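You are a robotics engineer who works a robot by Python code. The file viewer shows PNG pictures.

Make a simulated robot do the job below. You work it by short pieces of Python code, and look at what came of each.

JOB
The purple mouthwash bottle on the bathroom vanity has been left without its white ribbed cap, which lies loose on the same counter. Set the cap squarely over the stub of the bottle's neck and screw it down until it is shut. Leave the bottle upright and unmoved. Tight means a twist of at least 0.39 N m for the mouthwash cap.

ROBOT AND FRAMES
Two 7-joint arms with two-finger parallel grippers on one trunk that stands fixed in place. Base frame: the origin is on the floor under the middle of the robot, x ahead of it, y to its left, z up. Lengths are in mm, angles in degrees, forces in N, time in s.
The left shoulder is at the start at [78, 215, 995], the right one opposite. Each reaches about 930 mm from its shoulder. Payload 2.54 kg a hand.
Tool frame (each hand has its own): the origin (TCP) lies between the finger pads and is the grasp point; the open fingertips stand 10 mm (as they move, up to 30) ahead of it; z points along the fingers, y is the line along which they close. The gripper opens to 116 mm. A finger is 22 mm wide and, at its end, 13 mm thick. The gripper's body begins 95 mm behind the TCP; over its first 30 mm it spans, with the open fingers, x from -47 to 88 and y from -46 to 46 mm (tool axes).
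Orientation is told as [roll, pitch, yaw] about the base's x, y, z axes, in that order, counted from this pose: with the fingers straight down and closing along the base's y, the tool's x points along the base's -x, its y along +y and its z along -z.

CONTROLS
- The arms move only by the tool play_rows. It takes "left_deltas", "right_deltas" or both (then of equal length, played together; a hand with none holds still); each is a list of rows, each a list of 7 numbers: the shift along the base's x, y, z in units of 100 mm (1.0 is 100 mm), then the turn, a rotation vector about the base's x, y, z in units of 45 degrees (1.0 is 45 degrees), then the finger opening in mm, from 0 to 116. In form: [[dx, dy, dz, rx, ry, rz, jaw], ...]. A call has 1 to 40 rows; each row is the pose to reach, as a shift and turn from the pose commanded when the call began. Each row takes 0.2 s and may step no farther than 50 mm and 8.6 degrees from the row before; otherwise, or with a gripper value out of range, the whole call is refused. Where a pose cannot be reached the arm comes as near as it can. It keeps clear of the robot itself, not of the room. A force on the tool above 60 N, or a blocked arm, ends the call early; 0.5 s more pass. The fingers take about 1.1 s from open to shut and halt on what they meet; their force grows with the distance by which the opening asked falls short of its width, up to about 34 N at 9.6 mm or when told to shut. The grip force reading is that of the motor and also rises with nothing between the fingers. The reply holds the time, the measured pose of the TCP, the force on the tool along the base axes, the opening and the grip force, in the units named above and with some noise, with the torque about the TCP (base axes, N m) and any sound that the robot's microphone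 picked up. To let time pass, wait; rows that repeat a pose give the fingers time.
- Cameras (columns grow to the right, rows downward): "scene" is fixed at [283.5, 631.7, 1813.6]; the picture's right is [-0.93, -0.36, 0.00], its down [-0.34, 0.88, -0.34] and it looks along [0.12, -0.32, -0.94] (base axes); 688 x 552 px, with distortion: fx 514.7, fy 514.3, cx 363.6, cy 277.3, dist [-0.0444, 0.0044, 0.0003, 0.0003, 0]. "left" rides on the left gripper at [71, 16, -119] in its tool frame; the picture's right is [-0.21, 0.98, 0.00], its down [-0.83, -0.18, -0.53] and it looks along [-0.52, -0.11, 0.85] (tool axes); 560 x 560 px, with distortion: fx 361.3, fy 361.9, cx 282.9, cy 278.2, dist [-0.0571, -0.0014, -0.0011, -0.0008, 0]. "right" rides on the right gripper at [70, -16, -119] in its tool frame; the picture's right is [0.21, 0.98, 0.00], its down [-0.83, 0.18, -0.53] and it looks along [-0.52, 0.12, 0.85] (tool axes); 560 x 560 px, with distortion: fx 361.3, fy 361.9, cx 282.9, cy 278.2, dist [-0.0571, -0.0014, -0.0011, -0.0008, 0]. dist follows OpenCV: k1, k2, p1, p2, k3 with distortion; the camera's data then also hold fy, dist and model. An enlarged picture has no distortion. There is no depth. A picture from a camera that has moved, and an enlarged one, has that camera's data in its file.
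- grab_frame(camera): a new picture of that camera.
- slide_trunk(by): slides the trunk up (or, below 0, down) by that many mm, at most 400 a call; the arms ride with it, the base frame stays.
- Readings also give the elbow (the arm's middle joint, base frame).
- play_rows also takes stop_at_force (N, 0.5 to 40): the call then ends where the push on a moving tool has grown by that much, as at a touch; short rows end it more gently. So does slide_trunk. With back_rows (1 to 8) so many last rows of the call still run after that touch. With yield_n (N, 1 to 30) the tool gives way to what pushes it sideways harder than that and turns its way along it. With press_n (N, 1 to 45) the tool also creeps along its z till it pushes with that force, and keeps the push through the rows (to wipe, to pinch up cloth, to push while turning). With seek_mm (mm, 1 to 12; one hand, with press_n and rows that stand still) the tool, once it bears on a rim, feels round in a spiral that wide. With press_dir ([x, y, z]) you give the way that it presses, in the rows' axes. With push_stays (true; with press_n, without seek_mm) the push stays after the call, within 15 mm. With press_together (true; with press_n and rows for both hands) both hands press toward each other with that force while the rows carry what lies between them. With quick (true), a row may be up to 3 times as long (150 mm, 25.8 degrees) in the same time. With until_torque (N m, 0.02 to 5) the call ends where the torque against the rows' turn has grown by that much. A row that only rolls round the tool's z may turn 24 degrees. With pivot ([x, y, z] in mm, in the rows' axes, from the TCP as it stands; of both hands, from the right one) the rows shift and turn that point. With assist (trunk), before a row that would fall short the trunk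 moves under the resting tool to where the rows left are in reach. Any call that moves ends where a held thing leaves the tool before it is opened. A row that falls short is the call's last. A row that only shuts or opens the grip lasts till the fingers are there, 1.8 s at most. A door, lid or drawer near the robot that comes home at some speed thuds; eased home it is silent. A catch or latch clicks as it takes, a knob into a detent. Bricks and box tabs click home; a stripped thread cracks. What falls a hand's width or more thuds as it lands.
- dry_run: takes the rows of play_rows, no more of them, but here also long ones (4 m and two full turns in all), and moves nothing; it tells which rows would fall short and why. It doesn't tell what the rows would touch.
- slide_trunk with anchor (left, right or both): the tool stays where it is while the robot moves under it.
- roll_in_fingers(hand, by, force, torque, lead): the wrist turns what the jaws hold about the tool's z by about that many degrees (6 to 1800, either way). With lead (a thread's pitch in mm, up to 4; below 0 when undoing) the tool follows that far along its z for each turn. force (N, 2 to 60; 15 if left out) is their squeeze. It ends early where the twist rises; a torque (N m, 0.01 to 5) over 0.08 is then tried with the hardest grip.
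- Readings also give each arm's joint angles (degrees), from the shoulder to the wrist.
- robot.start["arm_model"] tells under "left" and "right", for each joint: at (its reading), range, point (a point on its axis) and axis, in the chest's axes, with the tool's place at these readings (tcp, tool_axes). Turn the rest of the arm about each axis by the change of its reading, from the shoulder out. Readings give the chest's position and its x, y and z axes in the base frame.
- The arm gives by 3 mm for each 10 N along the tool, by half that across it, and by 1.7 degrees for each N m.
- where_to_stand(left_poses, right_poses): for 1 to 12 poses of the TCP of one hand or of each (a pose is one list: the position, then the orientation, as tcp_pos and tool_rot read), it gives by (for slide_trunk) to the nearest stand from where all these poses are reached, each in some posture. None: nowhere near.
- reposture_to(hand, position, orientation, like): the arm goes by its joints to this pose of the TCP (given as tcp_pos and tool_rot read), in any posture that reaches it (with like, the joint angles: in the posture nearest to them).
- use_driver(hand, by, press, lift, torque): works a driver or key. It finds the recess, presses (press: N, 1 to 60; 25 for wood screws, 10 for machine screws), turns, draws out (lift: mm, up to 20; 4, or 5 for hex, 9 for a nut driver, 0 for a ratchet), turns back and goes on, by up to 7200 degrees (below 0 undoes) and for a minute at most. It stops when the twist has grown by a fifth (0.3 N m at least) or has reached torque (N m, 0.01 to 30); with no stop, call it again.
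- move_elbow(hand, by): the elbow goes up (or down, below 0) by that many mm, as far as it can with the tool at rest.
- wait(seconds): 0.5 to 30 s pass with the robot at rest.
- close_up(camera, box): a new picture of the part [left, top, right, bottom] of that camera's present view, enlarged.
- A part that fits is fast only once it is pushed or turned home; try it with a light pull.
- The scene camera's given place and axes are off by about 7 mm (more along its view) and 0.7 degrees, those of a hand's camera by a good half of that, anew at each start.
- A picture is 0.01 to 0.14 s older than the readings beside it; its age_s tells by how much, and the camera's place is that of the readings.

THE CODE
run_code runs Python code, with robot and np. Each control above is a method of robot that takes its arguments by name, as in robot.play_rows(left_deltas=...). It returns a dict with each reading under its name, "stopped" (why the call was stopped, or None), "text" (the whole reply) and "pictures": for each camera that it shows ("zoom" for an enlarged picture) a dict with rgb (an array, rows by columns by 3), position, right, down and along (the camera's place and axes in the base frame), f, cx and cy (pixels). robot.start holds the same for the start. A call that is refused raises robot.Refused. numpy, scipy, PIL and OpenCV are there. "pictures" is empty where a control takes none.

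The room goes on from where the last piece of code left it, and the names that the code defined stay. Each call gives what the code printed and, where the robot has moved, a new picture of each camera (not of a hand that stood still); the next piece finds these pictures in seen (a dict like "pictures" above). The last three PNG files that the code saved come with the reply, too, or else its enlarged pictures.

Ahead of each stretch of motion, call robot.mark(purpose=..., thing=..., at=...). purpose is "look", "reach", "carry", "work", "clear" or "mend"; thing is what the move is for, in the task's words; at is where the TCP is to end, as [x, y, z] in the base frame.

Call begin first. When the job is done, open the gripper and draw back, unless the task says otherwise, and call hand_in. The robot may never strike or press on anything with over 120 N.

Request:
begin()

```text
The code runs in /workdir/runs/start0.
time: 0.0
left_tcp_pos: [348.1, 417.0, 1147.6]
left_tool_rot: [0.1, 0.0, 0.1]
left_wrist_force: [1.3, -0.1, -0.2]
left_wrist_torque: [-0.03, -0.04, -0.02]
left_gripper_width: 115.9
left_finger_force: 0.0
left_joint angles: [11.0, 130.2, 19.7, 90.6, 134.8, -115.2, 14.5]
left_elbow: [53.5, 478.5, 1225.4]
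right_tcp_pos: [407.0, 28.2, 1169.2]
right_tool_rot: [0.0, 0.0, 0.0]
right_wrist_force: [-0.2, -0.2, -0.2]
right_wrist_torque: [-0.01, 0.01, 0.01]
right_gripper_width: 116.1
right_finger_force: 0.1
right_joint angles: [136.2, 10.7, -82.1, 72.9, -47.5, 115.2, -104.5]
right_elbow: [316.2, -260.9, 1247.1]
trunk travel left (down, up): [-232.0, 57.0]
chest position: [48.0, -0.2, 994.9]
chest axes: [[1.0, 0.0004, 0.0], [-0.0004, 1.0, 0.0], [0.0, 0.0, 1.0]]
at 0 s; pictures: scene, right, left
```

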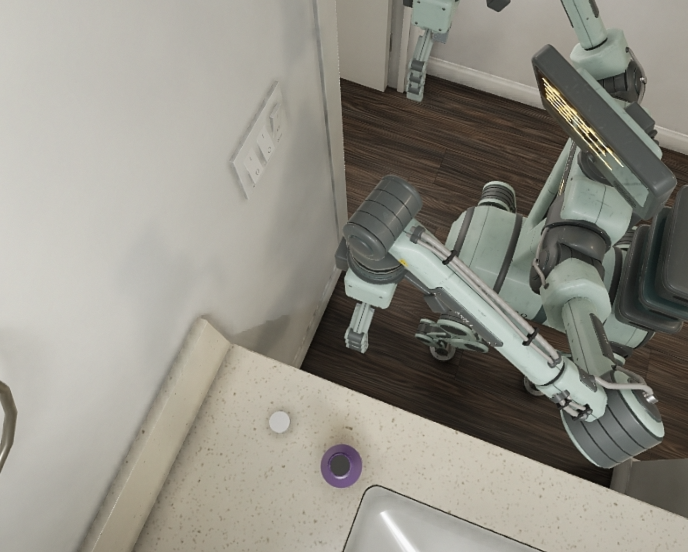

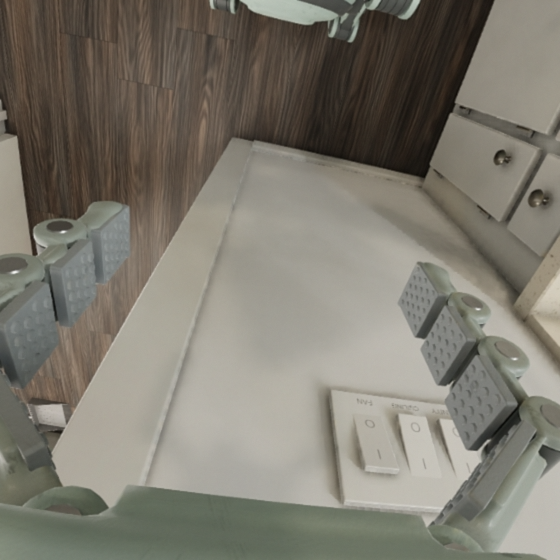

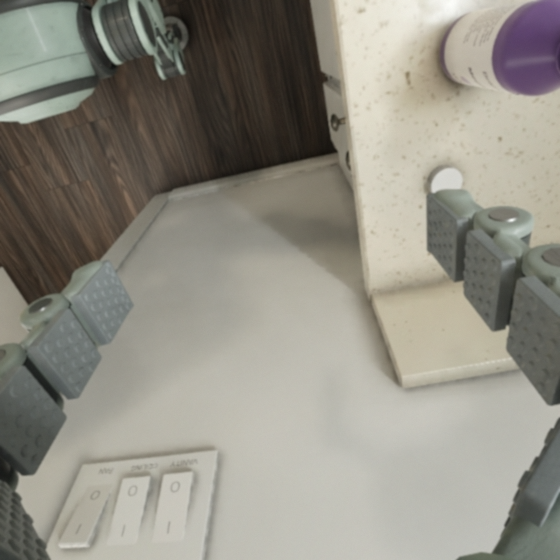

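```python
import json
from PIL import Image
s=robot.start
print(s.keys())
print(s['arm_model'])
for k,p in s['pictures'].items():
    print(k,{a:b for a,b in p.items() if a!='rgb'})
z1=robot.close_up(camera='scene',box=[250,390,380,500])
z2=robot.close_up(camera='left',box=[380,0,560,220])
print(z1['text'])
print({a:b for a,b in z1['pictures']['zoom'].items() if a!='rgb'})
print({a:b for a,b in z2['pictures']['zoom'].items() if a!='rgb'})
```

```text
dict_keys(['stopped', 'text', 'time', 'left_tcp_pos', 'left_tool_rot', 'left_wrist_force', 'left_wrist_torque', 'left_gripper_width', 'left_finger_force', 'left_joint angles', 'left_elbow', 'right_tcp_pos', 'right_tool_rot', 'right_wrist_force', 'right_wrist_torque', 'right_gripper_width', 'right_finger_force', 'right_joint angles', 'right_elbow', 'trunk travel left (down, up)', 'chest position', 'chest axes', 'pictures', 'arm_model'])
{'left': {'at': [10.99, 130.16, 19.72, 90.61, 134.83, -115.17, 14.53], 'range': [[-66.0, 170.0], [-23.0, 147.0], [-147.0, 147.0], [2.0, 144.0], [-164.0, 164.0], [-115.0, 115.0], [-172.0, 172.0]], 'point': [[30.0, 150.6, 0.0], [30.0, 215.0, 0.0], [17.1, 295.2, 66.5], [4.5, 478.1, 230.3], [97.5, 468.8, 289.3], [300.1, 416.6, 387.8], [300.1, 416.6, 332.8]], 'axis': [[0.0, -1.0, 0.0], [0.9817, 0.0, 0.1906], [0.1229, -0.7642, -0.6332], [0.4684, 0.6071, -0.6418], [-0.8762, 0.2258, -0.4258], [-0.2497, -0.9683, 0.0002], [-0.0006, 0.0004, 1.0]], 'slides': [False, False, False, False, False, False, False], 'tcp': [300.2, 416.5, 152.8], 'tool_axes': [[-1.0, -0.0013, -0.0006], [-0.0013, 1.0, -0.0004], [0.0006, -0.0004, -1.0]]}, 'right': {'at': [136.23, 10.69, -82.13, 72.9, -47.5, 115.16, -104.52], 'range': [[-66.0, 170.0], [-23.0, 147.0], [-147.0, 147.0], [2.0, 144.0], [-164.0, 164.0], [-115.0, 115.0], [-172.0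, 172.0]], 'point': [[30.0, -150.6, 0.0], [30.0, -215.0, 0.0], [101.4, -234.5, 74.5], [268.5, -260.5, 252.9], [306.0, -174.5, 311.5], [358.5, 28.0, 409.9], [358.5, 28.1, 354.9]], 'axis': [[0.0, -1.0, 0.0], [0.7221, 0.0, -0.6918], [0.6798, -0.1855, 0.7095], [-0.7328, -0.1345, 0.667], [0.2269, 0.8758, 0.426], [-0.968, 0.2509, -0.0001], [0.0003, 0.0009, -1.0]], 'slides': [False, False, False, False, False, False, False], 'tcp': [358.6, 28.2, 174.9], 'tool_axes': [[-1.0, 0.0002, -0.0003], [0.0002, 1.0, 0.0009], [0.0003, 0.0009, -1.0]]}}
scene {'position': array([ 283.5,  631.7, 1813.6]), 'right': array([-0.9331, -0.3597,  0.    ]), 'down': array([-0.3376,  0.8758, -0.345 ]), 'along': array([ 0.1241, -0.3219, -0.9386]), 'f': 514.7, 'cx': 363.6, 'cy': 277.3, 'fy': 514.3, 'dist': array([-0.0444,  0.0044,  0.0003,  0.0003,  0.    ]), 'model': 'radial', 'age_s': 0.085}
right {'position': array([ 336.6,   13.6, 1288.3]), 'right': array([-2.136e-01,  9.770e-01,  9.000e-04]), 'down': array([0.8261, 0.1801, 0.534 ]), 'along': array([ 0.5215,  0.1148, -0.8455]), 'f': 361.3, 'cx': 282.9, 'cy': 278.2, 'fy': 361.9, 'dist': array([-0.0571, -0.0014, -0.0011, -0.0008,  0.    ]), 'model': 'radial', 'age_s': 0.082}
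left {'position': array([ 276.6,  432.7, 1267. ]), 'right': array([ 2.144e-01,  9.768e-01, -8.000e-04]), 'down': array([ 0.8261, -0.1809,  0.5338]), 'along': array([ 0.5212, -0.1152, -0.8456]), 'f': 361.3, 'cx': 282.9, 'cy': 278.2, 'fy': 361.9, 'dist': array([-0.0571, -0.0014, -0.0011, -0.0008,  0.    ]), 'model': 'radial', 'age_s': 0.083}
4.88 times; it has an f, cx and cy of its own
{'position': array([ 283.5,  631.7, 1813.6]), 'right': array([-0.9331, -0.3597,  0.    ]), 'down': array([-0.3376,  0.8758, -0.345 ]), 'along': array([ 0.1241, -0.3219, -0.9386]), 'f': 2514.1, 'cx': 584.1, 'cy': -552.3, 'age_s': 0.085}
{'position': array([ 276.6,  432.7, 1267. ]), 'right': array([ 2.144e-01,  9.768e-01, -8.000e-04]), 'down': array([ 0.8261, -0.1809,  0.5338]), 'along': array([ 0.5212, -0.1152, -0.8456]), 'f': 830.8, 'cx': -152.5, 'cy': 694.2, 'age_s': 0.083}
at 0 s; pictures: 002_zoom.png, 003_zoom.png
```

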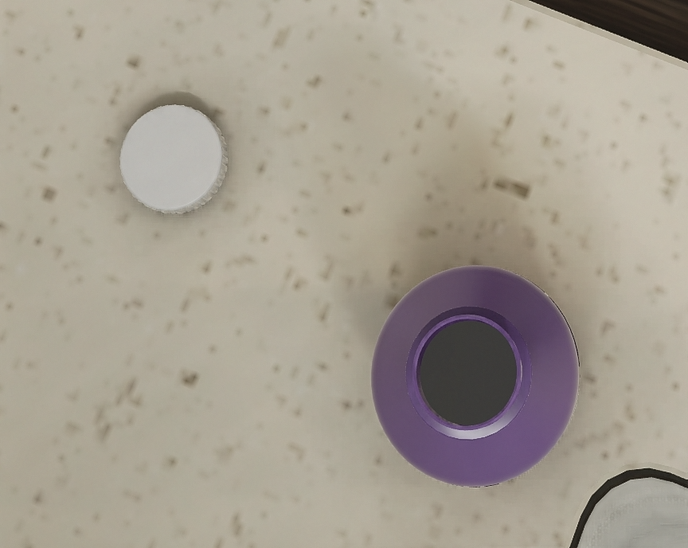

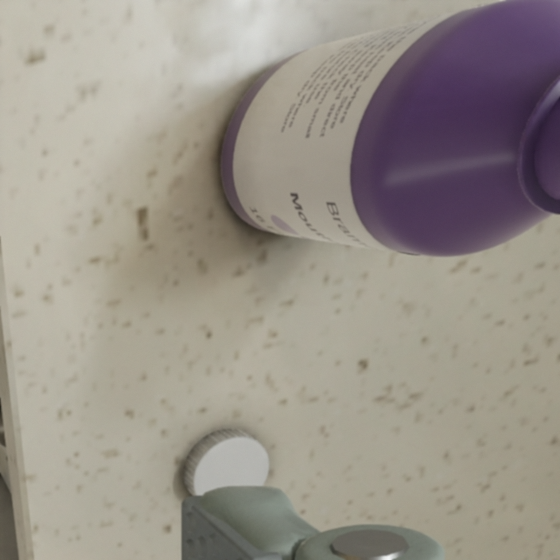

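```python
import cv2
from scipy.spatial.transform import Rotation as Rot
from scipy.optimize import least_squares
def Kof(p):
    return np.array([[p['f'],0,p['cx']],[0,p.get('fy',p['f']),p['cy']],[0,0,1.]])
def Dof(p): return np.array(p['dist'],float) if 'dist' in p and p['dist'] is not None else np.zeros(5)
def ray(p,uv):
    n=cv2.undistortPoints(np.array([[uv]],float),Kof(p),Dof(p))[0,0]
    d=p['right']*n[0]+p['down']*n[1]+p['along']
    return np.array(p['position'],float),d/np.linalg.norm(d)
def proj(p,X):
    X=np.atleast_2d(X)-p['position']
    C=np.stack([X@p['right'],X@p['down'],X@p['along']],1)
    return cv2.projectPoints(C,np.zeros(3),np.zeros(3),Kof(p),Dof(p))[0][:,0]
def tri(*obs):
    A=np.zeros((3,3));b=np.zeros(3);rs=[]
    for p,uv in obs:
        o,d=ray(p,uv);M=np.eye(3)-np.outer(d,d);A+=M;b+=M@o;rs.append((o,d))
    X=np.linalg.solve(A,b)
    return X,[round(float(np.linalg.norm(np.cross(X-o,d))),1) for o,d in rs]
def onz(p,uv,z):
    o,d=ray(p,uv);return o+d*(z-o[2])/d[2]
A=z1['pictures']['zoom'];B=z2['pictures']['zoom']
for n,a,b in [('spot1',(512,187),(143,222)),('spot2',(189,378),(363,365)),('cap',(171,159),(231,469)),('spot3',(346,210),(208,333))]:
    print(n,tri((A,a),(B,b)))
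S=s['pictures']['scene'];L=s['pictures']['left'];Rr=s['pictures']['right']
print('counter corner',tri((S,(233,345)),(L,(371,293))))
print('splash top',tri((S,(203,317)),(L,(403,387))))
z3=robot.close_up(camera='scene',box=[100,280,440,552])
z4=robot.close_up(camera='left',box=[420,0,560,140])
```

```text
spot1 (array([333.69762903, 577.69990665, 768.71723741]), [1.7, 1.7])
spot2 (array([424.36133233, 688.0276927 , 787.27441803]), [0.5, 0.5])
cap (array([463.49560659, 616.21096305, 796.14095368]), [1.6, 1.6])
spot3 (array([393.10332428, 609.52418771, 774.79026681]), [0.0, 0.0])
counter corner (array([615.89886875, 505.94635735, 798.54812386]), [8.9, 8.9])
splash top (array([622.88725074, 504.08907709, 983.06690982]), [6.7, 6.7])
at 0 s; pictures: 004_zoom.png, 005_zoom.png
```

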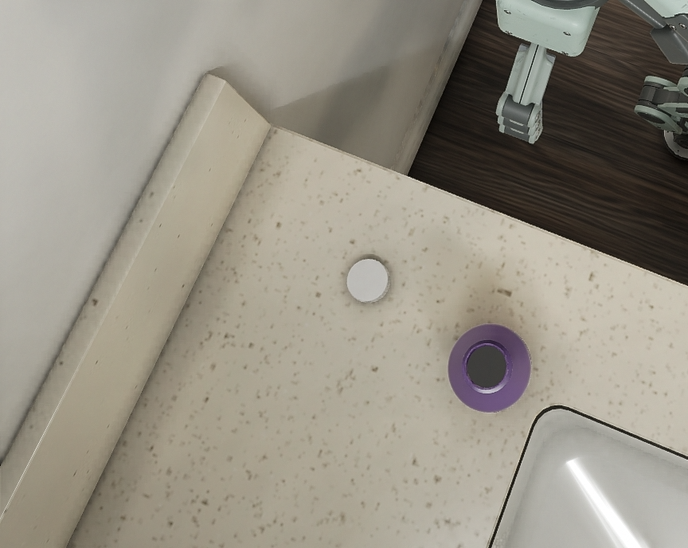

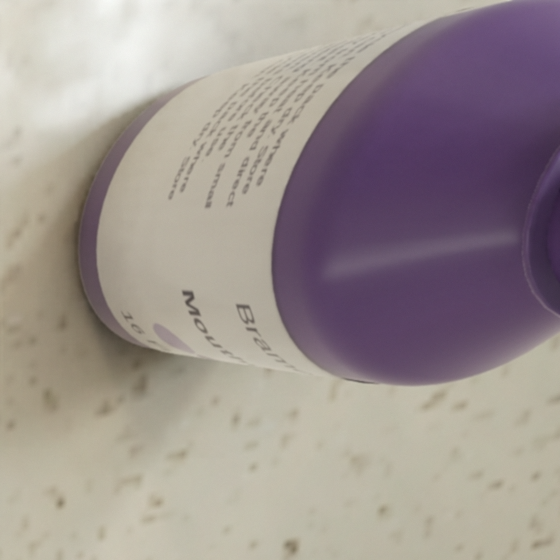

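```python
def ortho(p,z,x0,x1,y0,y1,res=0.5):
    xs=np.arange(x0,x1,res);ys=np.arange(y0,y1,res)
    X,Y=np.meshgrid(xs,ys)
    P=np.stack([X.ravel(),Y.ravel(),np.full(X.size,z)],1)
    uv=proj(p,P).reshape(X.shape+(2,)).astype(np.float32)
    return cv2.remap(p['rgb'],uv[...,0],uv[...,1],cv2.INTER_CUBIC)
SA=robot.close_up(camera='scene',box=[200,340,400,520])['pictures']['zoom']
LA=robot.close_up(camera='left',box=[280,0,560,300])['pictures']['zoom']
o1=ortho(SA,785,250,630,490,780);o2=ortho(LA,785,250,630,490,780)
Image.fromarray(np.hstack([o1,o2])).save('o.png')
```

```text
at 0 s; pictures: o.png
```

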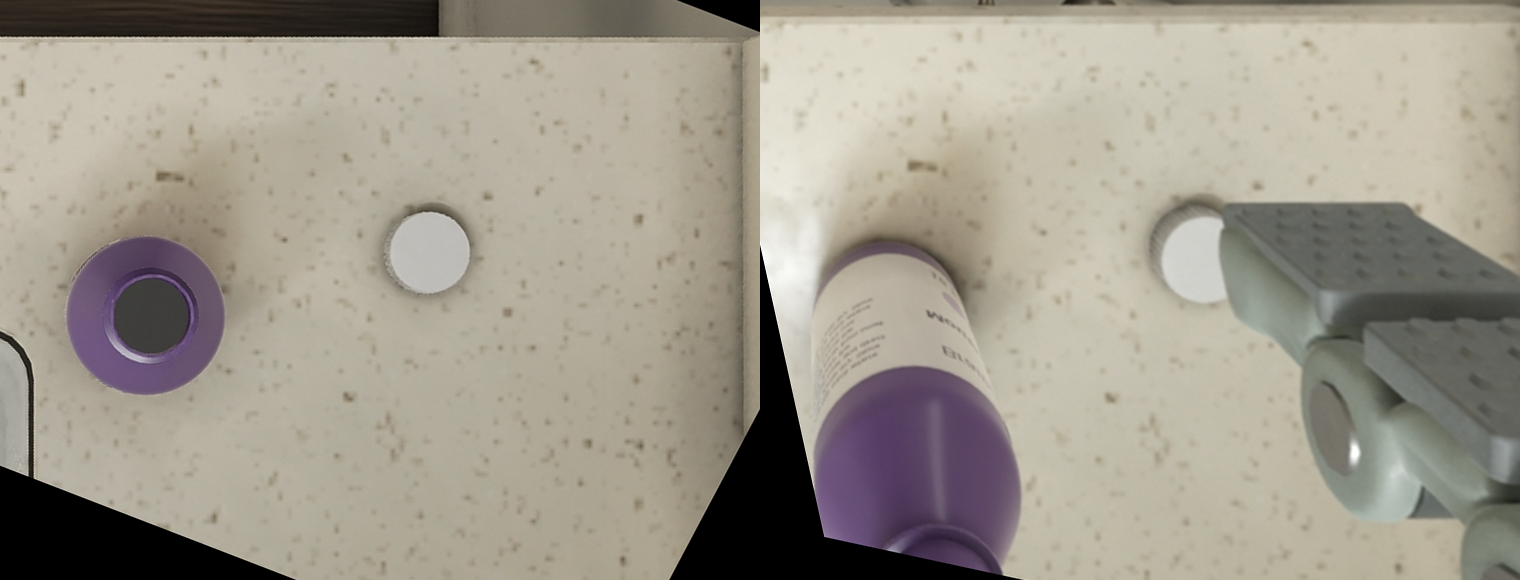

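```python
def hp(im):
    g=cv2.cvtColor(im,cv2.COLOR_RGB2GRAY).astype(np.float32)
    return cv2.GaussianBlur(g,(0,0),1.5)-cv2.GaussianBlur(g,(0,0),8)
def match(pa,pb,z,box,res=0.5,w=24,sr=40,step=24,thr=0.6):
    a=hp(ortho(pa,z,*box,res));b=hp(ortho(pb,z,*box,res))
    out=[]
    H,W=a.shape
    for r in range(w+sr,H-w-sr,step):
        for c in range(w+sr,W-w-sr,step):
            t=a[r-w:r+w+1,c-w:c+w+1]
            if t.std()<0.5 or np.abs(t).max()>70: continue
            m=cv2.matchTemplate(b[r-w-sr:r+w+sr+1,c-w-sr:c+w+sr+1],t,cv2.TM_CCOEFF_NORMED)
            _,v,_,(i,j)=cv2.minMaxLoc(m)
            if v<thr or i in(0,2*sr) or j in (0,2*sr): continue
            di=0.5*(m[j,i-1]-m[j,i+1])/(m[j,i-1]-2*m[j,i]+m[j,i+1]);dj=0.5*(m[j-1,i]-m[j+1,i])/(m[j-1,i]-2*m[j,i]+m[j+1,i])
            Pa=np.array([box[0]+c*res,box[2]+r*res,z]);Pb=Pa+np.array([(i+di-sr)*res,(j+dj-sr)*res,0])
            out.append((proj(pa,Pa)[0],proj(pb,Pb)[0],Pa,Pb,v))
    return out
M=match(SA,LA,785,(230,650,490,800),thr=0.7)
for m in M: print(m[2][:2],np.round(m[3]-m[2],1)[:2],round(m[4],2))
```

```text
14. 534.] [ 6.7 -8.6] 0.94
[526. 534.] [ 6.9 -8.6] 0.95
[538. 534.] [ 7.7 -8.4] 0.8
[550. 534.] [ 8.6 -8.2] 0.92
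[562. 534.] [ 9.  -8.3] 0.92
[574. 534.] [ 9.5 -8.6] 0.89
[586. 534.] [10.4 -8.5] 0.89
[598. 534.] [10.5 -8.4] 0.87
[610. 534.] [13.  -8.2] 0.89
[262. 546.] [-8.1 -7.4] 0.9
[274. 546.] [-7.5 -6.6] 0.93
[286. 546.] [-6.8 -6.7] 0.94
[298. 546.] [-5.9 -7. ] 0.94
[310. 546.] [-5.4 -6.9] 0.91
[322. 546.] [-4.3 -6.6] 0.96
[334. 546.] [-3.7 -6.7] 0.95
[346. 546.] [-3.1 -7. ] 0.97
[358. 546.] [-2.9 -7.1] 0.94
[370. 546.] [-1.4 -7. ] 0.9
[382. 546.] [-1.2 -7.1] 0.92
[394. 546.] [-0.2 -7.4] 0.94
[406. 546.] [ 0.4 -7.7] 0.94
[418. 546.] [ 1.  -7.7] 0.93
[430. 546.] [ 2.1 -7.6] 0.94
[442. 546.] [ 2.5 -7.5] 0.95
[454. 546.] [ 2.8 -7.5] 0.95
[466. 546.] [ 3.5 -7.5] 0.94
[478. 546.] [ 4.5 -7.5] 0.92
[490. 546.] [ 4.8 -7.7] 0.91
[502. 546.] [ 6.2 -7.8] 0.76
[514. 546.] [ 6.7 -7.5] 0.96
[526. 546.] [ 6.9 -7.4] 0.96
[538. 546.] [ 7.6 -7.3] 0.93
[550. 546.] [ 8.7 -7.4] 0.93
[562. 546.] [ 8.9 -7.6] 0.96
[574. 546.] [ 9.3 -7.6] 0.92
[586. 546.] [10.5 -7.7] 0.95
[598. 546.] [10.7 -7.6] 0.94
[610. 546.] [12.7 -7.6] 0.86
[274. 558.] [-7.1 -6.4] 0.97
[286. 558.] [-6.9 -6.4] 0.96
[298. 558.] [-5.8 -6.7] 0.93
[310. 558.] [-5.2 -6.4] 0.9
[322. 558.] [-4.3 -6.3] 0.95
[334. 558.] [-3.7 -6.5] 0.95
[346. 558.] [-3.1 -6.4] 0.97
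[358. 558.] [-2.6 -6.3] 0.91
[370. 558.] [-1.6 -6.3] 0.93
[382. 558.] [-1.3 -6.4] 0.94
[394. 558.] [-0.3 -6.8] 0.9
[406. 558.] [ 0.5 -6.8] 0.93
[418. 558.] [ 1.  -6.4] 0.97
[430. 558.] [ 1.7 -6.2] 0.93
[442. 558.] [ 2.5 -6.6] 0.96
[454. 558.] [ 2.7 -6.6] 0.96
[466. 558.] [ 3.9 -6.7] 0.92
[478. 558.] [ 4.4 -6.7] 0.94
[490. 558.] [ 4.8 -6.7] 0.92
[502. 558.] [ 5.4 -6.7] 0.91
[514. 558.] [ 6.7 -7.2] 0.95
[526. 558.] [ 7.  -7.2] 0.95
[538. 558.] [ 7.7 -7. ] 0.95
[550. 558.] [ 8.2 -6.7] 0.94
[562. 558.] [ 9.  -7.3] 0.95
[574. 558.] [ 9.3 -7.4] 0.92
[586. 558.] [10.6 -7.3] 0.95
[598. 558.] [10.8 -7.3] 0.94
[610. 558.] [12.4 -7.5] 0.87
[274. 570.] [-7.5 -5.5] 0.91
[286. 570.] [-6.9 -5.9] 0.9
[310. 570.] [-4.8 -5.5] 0.9
[322. 570.] [-4.2 -5.3] 0.97
[334. 570.] [-3.9 -5.3] 0.97
[346. 570.] [-3.3 -5.2] 0.97
[358. 570.] [-2.3 -5.9] 0.92
[370. 570.] [-1.5 -5.8] 0.95
[382. 570.] [-1.3 -5.7] 0.94
[394. 570.] [ 0.1 -5.7] 0.91
[406. 570.] [ 0.4 -5.8] 0.94
[418. 570.] [ 1.1 -6. ] 0.96
[430. 570.] [ 1.5 -5.9] 0.95
[442. 570.] [ 2.4 -6.1] 0.95
[454. 570.] [ 2.7 -6.1] 0.94
[466. 570.] [ 3.6 -6.1] 0.9
[478. 570.] [ 4.3 -5.9] 0.91
[490. 570.] [ 5.  -6.3] 0.9
[502. 570.] [ 5.5 -6.6] 0.91
[514. 570.] [ 6.5 -6. ] 0.87
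[526. 570.] [ 7.3 -6.4] 0.9
[538. 570.] [ 7.8 -6.6] 0.95
[550. 570.] [ 8.  -6.6] 0.96
[562. 570.] [ 8.8 -6.5] 0.9
[574. 570.] [ 9.7 -6.2] 0.77
[586. 570.] [10.5 -6.6] 0.87
[598. 570.] [11.  -6.6] 0.91
[610. 570.] [12.5 -6.1] 0.87
[286. 582.] [-6.6 -4.4] 0.8
[298. 582.] [-5.8 -4.3] 0.87
[310. 582.] [-5.  -4.5] 0.95
[322. 582.] [-4.3 -5.1] 0.97
[334. 582.] [-3.9 -5.2] 0.98
[346. 582.] [-3.3 -5.1] 0.98
[358. 582.] [-2.4 -4.6] 0.9
[370. 582.] [-1.7 -5.1] 0.89
[382. 582.] [-1.1 -5.2] 0.92
[394. 582.] [-0.5 -5. ] 0.92
[406. 582.] [ 0.3 -5.4] 0.94
[418. 582.] [ 0.9 -5.4] 0.94
[430. 582.] [ 1.6 -5.2] 0.92
[442. 582.] [ 2.6 -4.8] 0.88
[454. 582.] [ 3.4 -3.3] 0.89
[466. 582.] [ 4.  -3.4] 0.9
[490. 582.] [ 5.  -5.7] 0.77
[586. 582.] [10.2 -6. ] 0.85
[598. 582.] [11.  -6.2] 0.91
[610. 582.] [12.7 -5.3] 0.86
[286. 594.] [-6.5 -4.3] 0.72
[298. 594.] [-5.9 -4.1] 0.86
[310. 594.] [-5.2 -4.2] 0.93
[322. 594.] [-4.7 -4.4] 0.9
[334. 594.] [-3.7 -4.1] 0.88
[346. 594.] [-3.1 -4.1] 0.91
[358. 594.] [-2.4 -4.1] 0.93
[370. 594.] [-2.2 -4.2] 0.93
[382. 594.] [-0.9 -4.7] 0.93
[394. 594.] [-0.5 -4.5] 0.93
[406. 594.] [ 0.2 -4.4] 0.94
[418. 594.] [ 1.2 -4.6] 0.91
[430. 594.] [ 1.8 -4.7] 0.87
[598. 594.] [10.6 -5. ] 0.9
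[610. 594.] [12.6 -4.7] 0.89
[298. 606.] [-5.4 -3.4] 0.82
[310. 606.] [-7.3 -1.4] 0.74
[322. 606.] [-8.  -0.8] 0.73
[334. 606.] [-9.5 -0.9] 0.74
[358. 606.] [-2.4 -3.8] 0.87
[370. 606.] [-2.1 -3.6] 0.94
[382. 606.] [-0.6 -3.6] 0.97
[394. 606.] [-0.5 -3.7] 0.96
[406. 606.] [ 0.2 -3.9] 0.92
[418. 606.] [ 1.2 -3.8] 0.92
[430. 606.] [ 4.9 -3.3] 0.76
[454. 606.] [6.4 1.9] 0.71
[610. 606.] [ 13. -15.] 0.88
[370. 618.] [-1.9 -2.8] 0.93
[382. 618.] [-0.6 -3.5] 0.97
[394. 618.] [-0.5 -3.4] 0.96
[406. 618.] [ 0.3 -3.1] 0.91
[418. 618.] [ 1.  -3.4] 0.89
[430. 618.] [ 4.4 -2.1] 0.77
[442. 618.] [5.6 3. ] 0.86
[454. 618.] [5.9 3.4] 0.95
[610. 618.] [ 13.1 -17.6] 0.8
[382. 630.] [-0.9 -2.3] 0.95
[394. 630.] [-0.5 -2.3] 0.94
[406. 630.] [ 0.1 -2.5] 0.94
[418. 630.] [ 0.9 -2.5] 0.94
[430. 630.] [ 3.5 -2.1] 0.74
[442. 630.] [5.9 3.7] 0.89
[454. 630.] [6.5 4.5] 0.93
[382. 642.] [-1.  -1.8] 0.95
[394. 642.] [-0.6 -1.8] 0.94
[406. 642.] [ 0.1 -2. ] 0.95
[418. 642.] [ 1.  -2.1] 0.96
[430. 642.] [ 1.4 -1.9] 0.95
[442. 642.] [ 1.5 -1.5] 0.91
[454. 642.] [7.5 5. ] 0.94
[466. 642.] [7.  5.1] 0.77
[382. 654.] [-1.2 -1.1] 0.93
[394. 654.] [-0.7 -1.7] 0.92
[406. 654.] [ 0.  -1.6] 0.93
[418. 654.] [ 1.3 -1.5] 0.92
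[430. 654.] [ 1.7 -1.5] 0.97
[442. 654.] [ 1.7 -1.5] 0.96
[382. 666.] [-1.1 -0.4] 0.92
[394. 666.] [-0.7 -0.2] 0.92
[406. 666.] [-0.  -0.4] 0.88
[418. 666.] [ 0.9 -0.5] 0.9
[430. 666.] [ 1.7 -0.8] 0.91
[442. 666.] [ 2.  -0.8] 0.95
[454. 666.] [ 2.8 -0.6] 0.95
[466. 666.] [ 3.  -0.7] 0.94
[478. 666.] [ 4.  -0.8] 0.72
[382. 678.] [-0.9 -0.1] 0.91
[394. 678.] [-0.7 -0. ] 0.95
[406. 678.] [-0.1 -0.2] 0.92
[418. 678.] [1.1 0.3] 0.99
[430. 678.] [1.1 0.3] 0.97
[442. 678.] [ 2.1 -0.5] 0.93
[454. 678.] [ 2.8 -0.6] 0.95
[466. 678.] [ 3.1 -0.5] 0.95
[478. 678.] [ 4.1 -0.5] 0.88
[490. 678.] [ 4.5 -0.3] 0.87
[394. 690.] [-0.8  0.3] 0.93
[406. 690.] [0.1 0.3] 0.8
[418. 690.] [1.1 0.5] 0.99
[430. 690.] [1.1 0.5] 0.99
[442. 690.] [2.1 0.8] 0.96
[454. 690.] [2.2 0.8] 0.96
[466. 690.] [3.6 0.5] 0.76
[478. 690.] [3.9 0.3] 0.88
[490. 690.] [4.8 0.2] 0.92
[394. 702.] [0.  1.3] 0.89
[406. 702.] [0.  1.4] 0.94
[418. 702.] [1.  0.6] 0.96
[430. 702.] [1.6 0.8] 0.93
[442. 702.] [2.1 1.2] 0.96
[454. 702.] [2.3 1.3] 0.96
[466. 702.] [3.2 1.3] 0.92
[478. 702.] [4.  1.1] 0.9
[490. 702.] [4.8 1. ] 0.93
[394. 714.] [0.4 1.7] 0.71
[406. 714.] [0.5 1.9] 0.94
[418. 714.] [0.8 2. ] 0.97
[430. 714.] [1.4 1.7] 0.93
[442. 714.] [2.2 1.5] 0.97
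[454. 714.] [2.4 1.6] 0.97
[466. 714.] [3.  1.7] 0.96
[478. 714.] [4.  1.4] 0.92
[490. 714.] [4.5 1.5] 0.95
[502. 714.] [4.7 1.3] 0.81
[310. 726.] [-10.1  19.6] 0.85
[406. 726.] [0.6 2.1] 0.94
[418. 726.] [0.8 2.2] 0.95
[430. 726.] [1.2 2.3] 0.95
[442. 726.] [2.2 1.9] 0.96
[454. 726.] [2.4 2. ] 0.96
[466. 726.] [2.9 2. ] 0.95
[478. 726.] [4.  2.2] 0.93
[490. 726.] [4.5 2. ] 0.95
[502. 726.] [4.9 2. ] 0.95
[310. 738.] [-8.4 17. ] 0.74
[334. 738.] [-8.3 14.9] 0.79
[406. 738.] [0.2 3.2] 0.92
[418. 738.] [0.6 2.9] 0.92
[430. 738.] [1.4 2.9] 0.93
[442. 738.] [1.9 3. ] 0.88
[454. 738.] [2.8 3. ] 0.95
[466. 738.] [2.8 3. ] 0.96
[478. 738.] [3.9 2.6] 0.96
[490. 738.] [4.3 2.6] 0.95
[502. 738.] [5.2 2.6] 0.95
[514. 738.] [5.3 3.1] 0.83
[262. 750.] [-18.4 -14. ] 1.0
[298. 750.] [-11.5  17.5] 0.8
[310. 750.] [-7.9 16.9] 0.75
[334. 750.] [17. 18.] 0.71
[346. 750.] [ 8.7 -0.5] 0.75
[358. 750.] [-5.5 10.5] 0.73
[370. 750.] [14.9 14.6] 0.87
[406. 750.] [0.3 3.7] 0.94
[418. 750.] [0.6 3.7] 0.96
[430. 750.] [1.1 3.6] 0.94
[442. 750.] [1.9 3.4] 0.92
[454. 750.] [2.8 3.3] 0.96
[466. 750.] [2.9 3.3] 0.97
[478. 750.] [3.9 3.1] 0.96
[490. 750.] [4.1 3.1] 0.96
[502. 750.] [5.1 3.1] 0.95
[514. 750.] [5.4 3.1] 0.96
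[526. 750.] [5.6 3.3] 0.74
[586. 750.] [-19.1 -15.2] 0.72
[310. 762.] [-5.  16.1] 0.96
[334. 762.] [15.5 17.5] 0.77
[346. 762.] [ 1.3 12.5] 0.77
[370. 762.] [10.8 10.6] 0.77
[382. 762.] [7.5 8.5] 0.85
[394. 762.] [-0.8  5.5] 0.94
[406. 762.] [0.2 4.1] 0.96
[418. 762.] [0.6 4. ] 0.95
[430. 762.] [1.2 4.1] 0.93
[442. 762.] [1.8 4.2] 0.94
[454. 762.] [2.3 4.1] 0.95
[466. 762.] [2.8 3.9] 0.95
[478. 762.] [3.8 3.7] 0.94
[490. 762.] [4.3 3.8] 0.94
[502. 762.] [5.  3.7] 0.96
[514. 762.] [5.5 3.7] 0.96
[526. 762.] [5.9 3.7] 0.95
[538. 762.] [6.6 3.3] 0.92
[550. 762.] [7.5 3.6] 0.97
[562. 762.] [7.8 3.8] 0.95
at 0 s; pictures: none, as the robot has not moved
```

```python
def adj(p,dp,dr):
    q=dict(p);R=Rot.from_rotvec(np.radians(dr))
    q['position']=np.array(p['position'])+dp
    for k in('right','down','along'): q[k]=R.apply(p[k])
    return q
def rays(p,uv):
    n=cv2.undistortPoints(np.array(uv,float).reshape(-1,1,2),Kof(p),Dof(p))[:,0]
    d=np.outer(n[:,0],p['right'])+np.outer(n[:,1],p['down'])+p['along']
    return d/np.linalg.norm(d,axis=1)[:,None]
def onzs(p,uv,z):
    d=rays(p,uv);o=p['position'];return o+d*((z-o[2])/d[:,2])[:,None]
def inl(M,t=1.0):
    H,m=cv2.findHomography(np.array([x[2][:2] for x in M]),np.array([x[3][:2] for x in M]),cv2.RANSAC,t)
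    return [x for x,k in zip(M,m.ravel()) if k]
M0=inl(M)
ua=np.array([m[0] for m in M0]);ub=np.array([m[1] for m in M0])
def res(x):
    a=adj(SA,x[1:4],x[4:7]);b=adj(LA,x[7:10],x[10:13])
    e=(onzs(a,ua,x[0])-onzs(b,ub,x[0]))[:,:2].ravel()/0.6
    return np.r_[e,x[1:4]/[4,4,7],x[4:7]/0.4,x[7:10]/2.3,x[10:13]/0.25]
r=least_squares(res,np.r_[830,np.zeros(12)])
print(len(M0),np.round(r.x,2),np.std(r.fun[:-12])*0.6)
print(np.sqrt(np.diag(np.linalg.inv(r.jac.T@r.jac))).round(2))
x=r.x
A2=adj(A,x[1:4],x[4:7]);B2=adj(B,x[7:10],x[10:13])
print('cap',tri((A2,(171,159)),(B2,(231,469))))
for z in (840,845,850): print(z,onz(A2,(171,159),z),np.linalg.norm(onz(A2,(120,159),z)-onz(A2,(222,159),z)))
for z in (980,1000,1020): print(z,onz(A2,(469,372),z),np.linalg.norm(onz(A2,(416,372),z)-onz(A2,(522,372),z)),onz(B2,(533,150),z))
for z in (920,940,960): print(z,onz(A2,(475,376),z),np.linalg.norm(onz(A2,(372,376),z)-onz(A2,(578,376),z)))
print(onz(B2,(221,160),x[0]))
```

```text
282 [ 8.3596e+02 -2.9100e+00 -3.5700e+00 -2.8500e+00 -9.1000e-01  1.0000e-01
 -1.1000e-01  9.6000e-01  1.1800e+00  3.1000e-01  2.9000e-01 -1.4000e-01
  1.0000e-02] 0.21952689263099762
[6.33 2.94 3.32 6.53 0.22 0.19 0.21 2.12 2.18 2.28 0.08 0.1  0.21]
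cap (array([447.19284062, 598.862647  , 848.49558578]), [0.6, 0.6])
840 [449.22506146 598.30726308 840.        ] 37.967586802845794
845 [448.35649585 598.46087494 845.        ] 37.77202868218941
850 [447.48793025 598.6144868  850.        ] 37.576470561533
980 [312.39887818 627.76571775 980.        ] 32.860138931920396 [316.12144229 630.45852033 980.        ]
1000 [ 311.63316643  627.77451152 1000.        ] 32.06904265728991 [ 313.43718562  616.77431979 1000.        ]
1020 [ 310.86745469  627.78330529 1020.        ] 31.277946382659394 [ 310.75292895  603.09011924 1020.        ]
920 [312.36918456 628.18361483 920.        ] 68.43818100628846
940 [311.65571711 628.18243322 940.        ] 66.90153829267594
960 [310.94224966 628.18125161 960.        ] 65.3648955790634
[310.03924189 596.04789367 835.9648915 ]
at 0 s; pictures: none, as the robot has not moved
```

```python
R0=np.diag([-1.,1,-1])
def Rtool(rpy): return Rot.from_euler('xyz',rpy,degrees=True).as_matrix()@R0
def rpy_of(R): return Rot.from_matrix(R@R0.T).as_euler('xyz',degrees=True)
def fk(q,hand='left',chest=np.array(s['chest position'])):
    m=s['arm_model'][hand];R=np.eye(3);t=np.zeros(3);pts=[]
    for i in range(7):
        p=np.array(m['point'][i]);a=np.array(m['axis'][i]);a=a/np.linalg.norm(a)
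        pts.append(R@p+t+chest)
        Ri=Rot.from_rotvec(a*np.radians(q[i]-m['at'][i])).as_matrix()
        t=t+R@(p-Ri@p);R=R@Ri
    return R@np.array(m['tcp'])+t+chest,R@np.array(m['tool_axes']).T,np.array(pts)
# right hand: nearest approach to the bottle
rg=np.array(s['arm_model']['right']['range'])
best=None
rng=np.random.default_rng(0)
for k in range(20):
    q0=rng.uniform(rg[:,0],rg[:,1])
    rr=least_squares(lambda q:fk(q,'right')[0]-[311,628,900],q0,bounds=(rg[:,0],rg[:,1]))
    if best is None or rr.cost<best.cost:best=rr
print(best.x.round(),best.fun.round())
for rpy in ([90,90,0],[90,-90,0],[90,0,0],[0,-90,90],[0,-80,95]):
    try: print(rpy,Rtool(rpy)[:,2].round(2),robot.where_to_stand(right_poses=[[311,620,900]+rpy])['text'])
    except Exception as e: print(e)
print(robot.where_to_stand(left_poses=[[447,599,865,0,0,170],[311,628,1030,0,0,170]])['text'])
d=robot.dry_run(left_deltas=[[0.99,1.82,-0.8,0,0,170/45,60],[0.99,1.82,-2.8,0,0,170/45,60]])
print(d)
f1=robot.close_up(camera='left',box=[0,240,160,400])['pictures']['zoom']
f2=robot.close_up(camera='left',box=[400,160,560,320])['pictures']['zoom']
f3=robot.close_up(camera='scene',box=[300,240,430,370])['pictures']['zoom']
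```

```text
[ 68. -23. -90.  76.   0.  -3. 170.] [  10. -115.   -4.]
[90, 90, 0] [-0.  1.  0.] by: None
[90, -90, 0] [0. 1. 0.] by: None
[90, 0, 0] [ 0.  1. -0.] by: None
[0, -90, 90] [ 0.  1. -0.] by: None
[0, -80, 95] [-0.09  0.98 -0.17] by: None
by: 0.0
{'stopped': None, 'text': 'every row is in reach', 'every row is in reach': '', 'pictures': {}}
at 0 s; pictures: scene, 015_zoom.png, 016_zoom.png, 017_zoom.png
```

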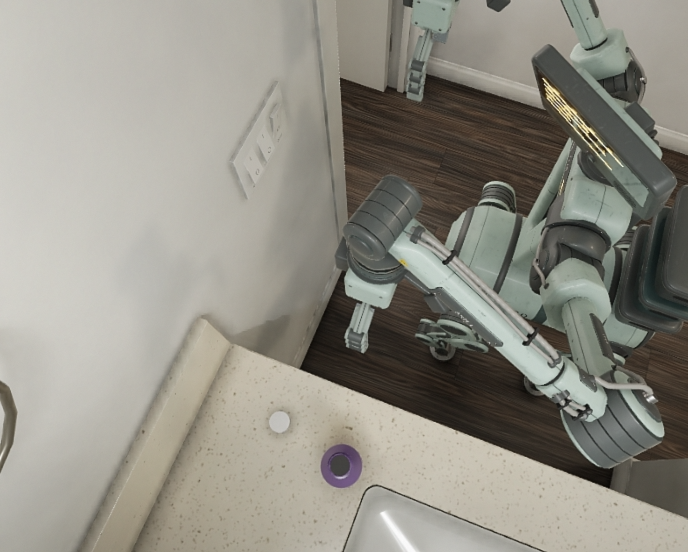

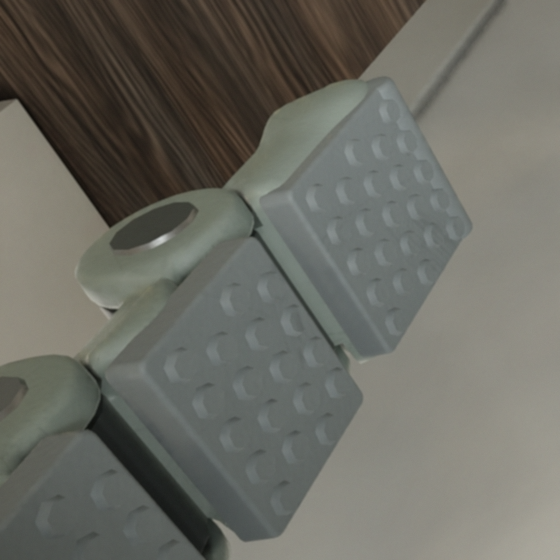

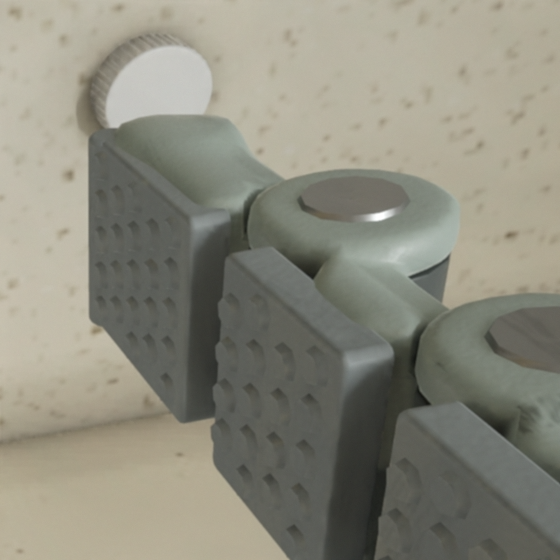

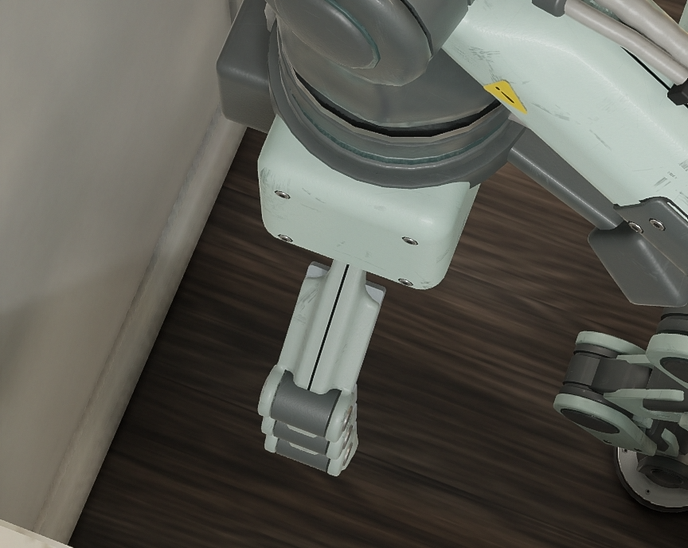

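```python
np.set_printoptions(suppress=True,precision=2,linewidth=150)
def totool(p,st):
    R=Rtool(st['left_tool_rot']);t=np.array(st['left_tcp_pos']);q=dict(p)
    q['position']=R.T@(p['position']-t)
    for k in('right','down','along'): q[k]=R.T@p[k]
    return q
def onax(p,uv,ax,v):
    o,d=ray(p,uv);return o+d*(v-o[ax])/d[ax]
t1=totool(f1,s);t2=totool(f2,s)
print(t1['position'])
for uv in [(388,78),(472,228),(391,352),(289,196)]: print('L',onax(t1,uv,1,-58))
for uv in [(90,134),(90,320),(183,421),(191,216)]: print('R',onax(t2,uv,1,58))
lg=np.array(s['arm_model']['left']['range'])
def ik(P,rpy,q0,ez=None,w=0.02):
    Rt=Rtool(rpy)
    def f(q):
        p,R,pts=fk(q)
        e=[p-P,np.degrees(Rot.from_matrix(R@Rt.T).as_rotvec())*3,(q-q0)*w]
        if ez is not None:e.append([(pts[3][2]-ez)*0.1])
        return np.concatenate(e)
    rr=least_squares(f,np.clip(q0,lg[:,0]+.01,lg[:,1]-.01),bounds=(lg[:,0],lg[:,1]));return rr.x
q=np.array(s['left_joint angles'])
for P,y in [((400,510,1110),80),((447,599,1040),170),((447,599,950),170),((447,599,865),170),((447,599,1050),170),((311,628,1030),170)]:
    q=ik(np.array(P),[0,0,y],q);p,R,pts=fk(q)
    a,b=pts[3],pts[5];B0=np.array([311,628,1005]);tt=np.clip((B0-a)@(b-a)/((b-a)@(b-a)),0,1)
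    print(P,q.round(),p.round(),pts[3].round(),'forearm-neck',np.linalg.norm(a+tt*(b-a)-B0).round())
S2=adj(S,x[1:4],x[4:7]);L2=adj(L,x[7:10],x[10:13])
print('counter corner',tri((S2,(233,345)),(L2,(371,293))))
print('splash top',tri((S2,(203,317)),(L2,(403,387))))
print('switch',tri((S2,(278,82)),(L2,(84,463))),tri((S2,(232,163)),(L2,(218,450))),tri((S2,(248,198)),(L2,(218,450))))
```

```text
[  71.47   16.03 -119.37]
L [ 24.19 -58.    -9.34]
L [  3.45 -58.    -9.16]
L [  4.3  -58.   -31.12]
L [ 24.13 -58.   -31.3 ]
R [16.87 58.    8.58]
R [-7.5  58.    9.02]
R [ -4.15  58.   -18.99]
R [ 18.65  58.   -18.82]
(400, 510, 1110) [   5.  138.   -1.   78.  137. -103.   72.] [ 400.  510. 1110.] [  77.  449. 1256.] forearm-neck 338.0
(447, 599, 1040) [-12. 143. -18.  66. 150. -89. 142.] [ 447.  599. 1040.] [ 152.  430. 1262.] forearm-neck 282.0
(447, 599, 950) [-12. 140. -21.  77. 148. -77. 145.] [447. 599. 950.] [ 149.  447. 1248.] forearm-neck 215.0
(447, 599, 865) [-15. 136. -22.  83. 145. -66. 147.] [447. 599. 865.] [ 160.  465. 1226.] forearm-neck 154.0
(447, 599, 1050) [-12. 143. -17.  64. 150. -91. 141.] [ 447.  599. 1050.] [ 153.  428. 1263.] forearm-neck 288.0
(311, 628, 1030) [ 12. 145. -37.  82. 145. -86. 136.] [ 311.  628. 1030.] [  37.  426. 1272.] forearm-neck 260.0
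counter corner (array([592.51, 497.7 , 841.25]), [1.6, 1.6])
splash top (array([ 605.76,  496.59, 1003.85]), [0.2, 0.2])
switch (array([713.42,  10.6 , 974.9 ]), [20.6, 20.6]) (array([694.4 , 234.44, 997.02]), [22.0, 22.0]) (array([ 616.48,  287.64, 1041.96]), [1.2, 1.2])
at 0 s; pictures: none, as the robot has not moved
```

```python
g1=robot.close_up(camera='right',box=[0,170,160,330])['pictures']['zoom']
g2=robot.close_up(camera='right',box=[380,240,540,400])['pictures']['zoom']
def draw(p,pts,col=(255,0,0),im=None,r=3):
    im=p['rgb'].copy() if im is None else im
    for u in proj(p,np.array(pts,float)):
        if np.all(np.abs(u)<5000): cv2.circle(im,(int(round(u[0]*8)),int(round(u[1]*8))),int(r*8),col,-1,cv2.LINE_AA,3)
    return im
ims=[]
for h,p in(('left',L),('right',Rr)):
    R=Rtool(s[h+'_tool_rot']);t=np.array(s[h+'_tcp_pos'])
    ims.append(draw(p,[t+R@np.array([a,b,c]) for a in(-11,11) for b in(-58,58) for c in (10,-10)],r=2))
Image.fromarray(np.hstack(ims)).save('a.png')
Image.fromarray(np.hstack([g1['rgb'],g2['rgb']])).save('b.png')
```

```text
at 0 s; pictures: a.png, b.png
```

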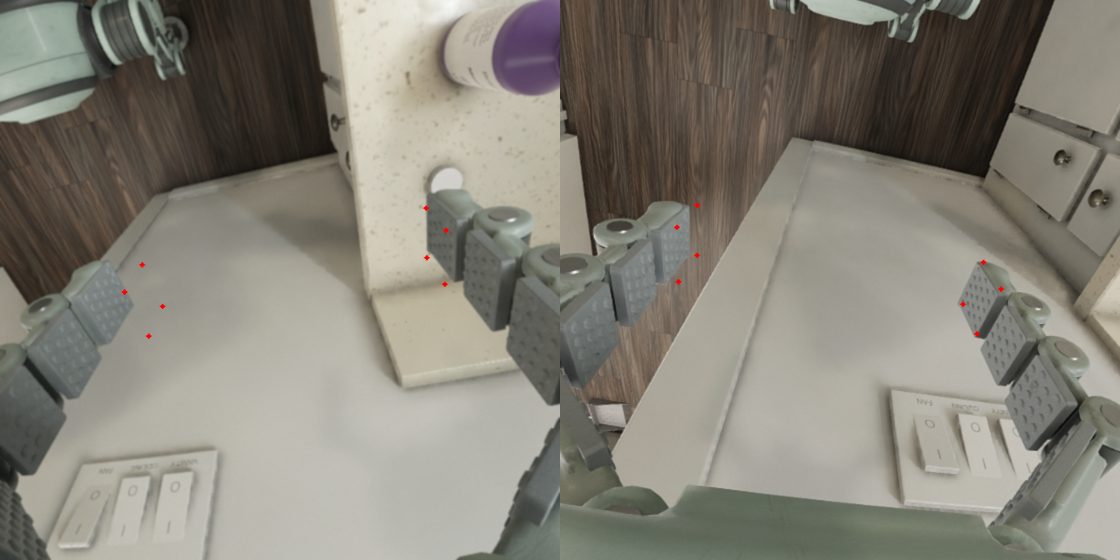

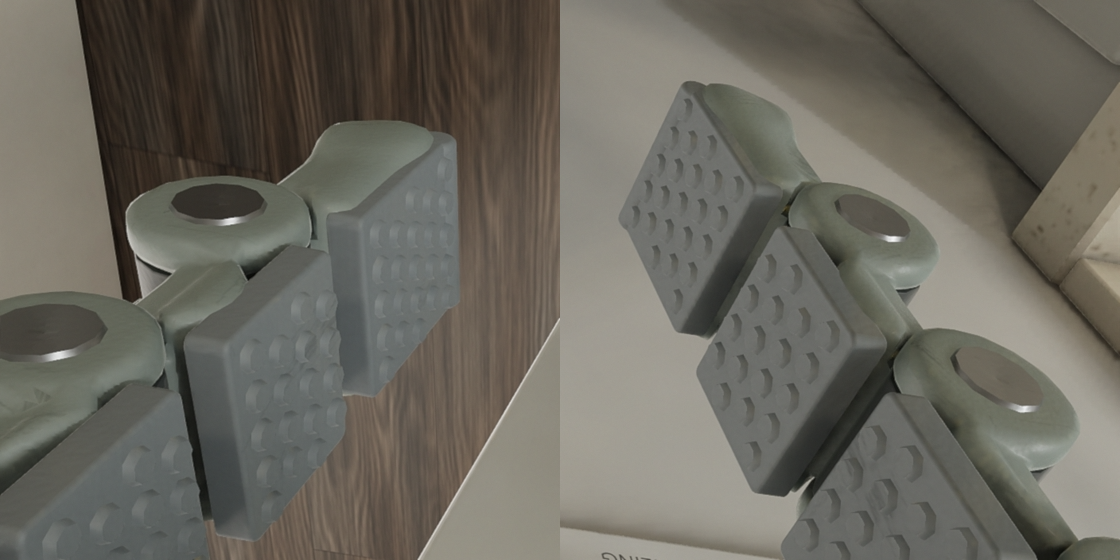

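```python
Lt=totool(L,s)
def camat(P,rpy,base=None):
    base=Lt if base is None else base
    R=Rtool(rpy);q=dict(base);q['position']=R@base['position']+np.array(P)
    for k in('right','down','along'): q[k]=R@base[k]
    return q
for P,y in [((415,540,1085),120),((420,550,1070),135),((430,570,1050),150),((447,599,1000),180),((447,599,950),180),((447,599,920),180),((420,605,1060),180),((380,612,1065),180),((340,622,1065),180),((311,628,1060),180)]:
    c=camat(P,[0,0,y]);print(P,y,proj(c,[[311,628,1005],[447,599,850]]).round().tolist())
for w,zt in((116,10),(90,22),(60,28),(39,30)):
    print(w,proj(Lt,[[0,-w/2,zt],[0,w/2,zt],[0,-w/2,zt-60],[0,w/2,zt-60]]).round().tolist())
```

```text
(415, 540, 1085) 120 [[380.0, 349.0], [236.0, 191.0]]
(420, 550, 1070) 135 [[352.0, 373.0], [232.0, 176.0]]
(430, 570, 1050) 150 [[338.0, 397.0], [246.0, 160.0]]
(447, 599, 1000) 180 [[285.0, 478.0], [283.0, 168.0]]
(447, 599, 950) 180 [[285.0, 577.0], [283.0, 189.0]]
(447, 599, 920) 180 [[285.0, 655.0], [283.0, 207.0]]
(420, 605, 1060) 180 [[285.0, 370.0], [284.0, 116.0]]
(380, 612, 1065) 180 [[282.0, 319.0], [281.0, 61.0]]
(340, 622, 1065) 180 [[284.0, 263.0], [283.0, 0.0]]
(311, 628, 1060) 180 [[283.0, 218.0], [282.0, -49.0]]
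116 [[152.0, 286.0], [426.0, 233.0], [92.0, 398.0], [502.0, 334.0]]
90 [[187.0, 266.0], [386.0, 227.0], [144.0, 362.0], [436.0, 314.0]]
60 [[220.0, 254.0], [349.0, 228.0], [193.0, 342.0], [379.0, 310.0]]
39 [[242.0, 247.0], [325.0, 231.0], [224.0, 333.0], [344.0, 312.0]]
at 0 s; pictures: none, as the robot has not moved
```

```python
cmd={'P':np.array([348.1,417.0,1147.6]),'yaw':0.0,'w':116.}
def ease(n,a=0.25):
    t=(np.arange(n)+0.5)/n
    v=np.minimum(1,np.minimum(t,1-t)/a);v=np.sin(v*np.pi/2)
    return np.cumsum(v)/v.sum()
def brief(r):
    print({k:r[k] for k in r if k.startswith('left_') or k in('stopped','time','chest position')})
    for l in r['text'].split('\n'):
        if not(l.startswith('left_') or l.startswith('right_') or l.startswith('chest') or l.startswith('trunk') or l.startswith('time')):print('  >',l)
def go(P,yaw=None,w=None,n=None,v=25,**kw):
    P=np.array(P,float);yaw=cmd['yaw'] if yaw is None else yaw;w=cmd['w'] if w is None else w
    d=P-cmd['P'];dy=yaw-cmd['yaw']
    if n is None:n=int(np.ceil(max(np.linalg.norm(d)/v,abs(dy)/6.6,3)))
    rows=[[*(d*e/100),0,0,dy*e/45,w] for e in ease(n)]
    r=robot.play_rows(left_deltas=[[float(a) for a in x] for x in rows],**kw)
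    cmd.update(P=P,yaw=yaw,w=w);brief(r);return r
robot.mark(purpose='reach',thing='white ribbed cap',at=[447,599,868])
r1=go([420,550,1070],135)
```

```text
{'stopped': None, 'time': 4.7, 'left_tcp_pos': [419.9, 549.1, 1070.7], 'left_tool_rot': [-0.1, -0.2, 135.0], 'left_wrist_force': [-0.1, -0.8, -0.1], 'left_wrist_torque': [0.0, -0.03, 0.02], 'left_gripper_width': 115.9, 'left_finger_force': 0.1, 'left_joint angles': [0.3, 134.8, -2.8, 75.6, 134.2, -98.5, 122.7], 'left_elbow': [96.8, 464.4, 1240.6], 'chest position': [48.0, -0.2, 994.9]}
  > left joints allow a turn about the tool's z of: [300.0, -60.0]
at 5 s; pictures: scene, left
```

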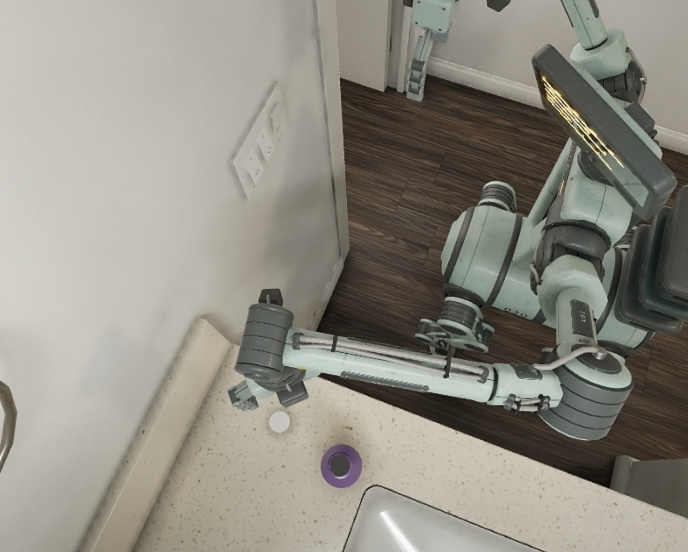

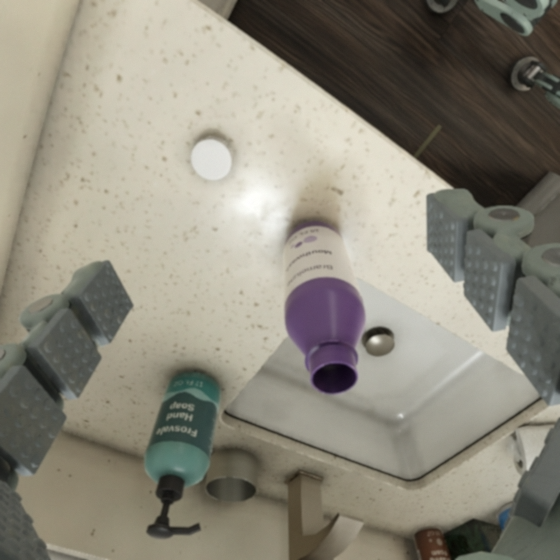

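```python
L1=seen['left'];S1=seen['scene']
n1=robot.close_up(camera='left',box=[285,315,381,411]);print(n1.keys());N1=n1['pictures']['zoom']
C1=robot.close_up(camera='left',box=[165,110,261,206])['pictures']['zoom']
B1=robot.close_up(camera='left',box=[220,200,420,400])['pictures']['zoom']
print({a:b for a,b in L1.items() if a!='rgb'})
print({a:b for a,b in N1.items() if a!='rgb'})
print(totool(L1,r1)['position'],Lt['position'],totool(L1,r1)['along'],Lt['along'])
```

```text
dict_keys(['stopped', 'text', '5.73 times; it has an f, cx and cy of its own', 'pictures'])
{'position': array([ 458.1,  488.4, 1188.9]), 'right': array([-0.84, -0.54, -0.  ]), 'down': array([-0.46,  0.71,  0.54]), 'along': array([-0.29,  0.45, -0.84]), 'f': 361.3, 'cx': 282.9, 'cy': 278.2, 'fy': 361.9, 'dist': array([-0.06, -0.  , -0.  , -0.  ,  0.  ]), 'model': 'radial', 'age_s': 0.102}
{'position': array([ 458.1,  488.4, 1188.9]), 'right': array([-0.84, -0.54, -0.  ]), 'down': array([-0.46,  0.71,  0.54]), 'along': array([-0.29,  0.45, -0.84]), 'f': 2071.0, 'cx': -11.5, 'cy': -211.0, 'age_s': 0.102}
[  69.52   15.7  -118.47] [  71.47   16.03 -119.37] [-0.52 -0.12  0.85] [-0.52 -0.12  0.85]
at 5 s; pictures: 023_zoom.png, 024_zoom.png, 025_zoom.png
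```

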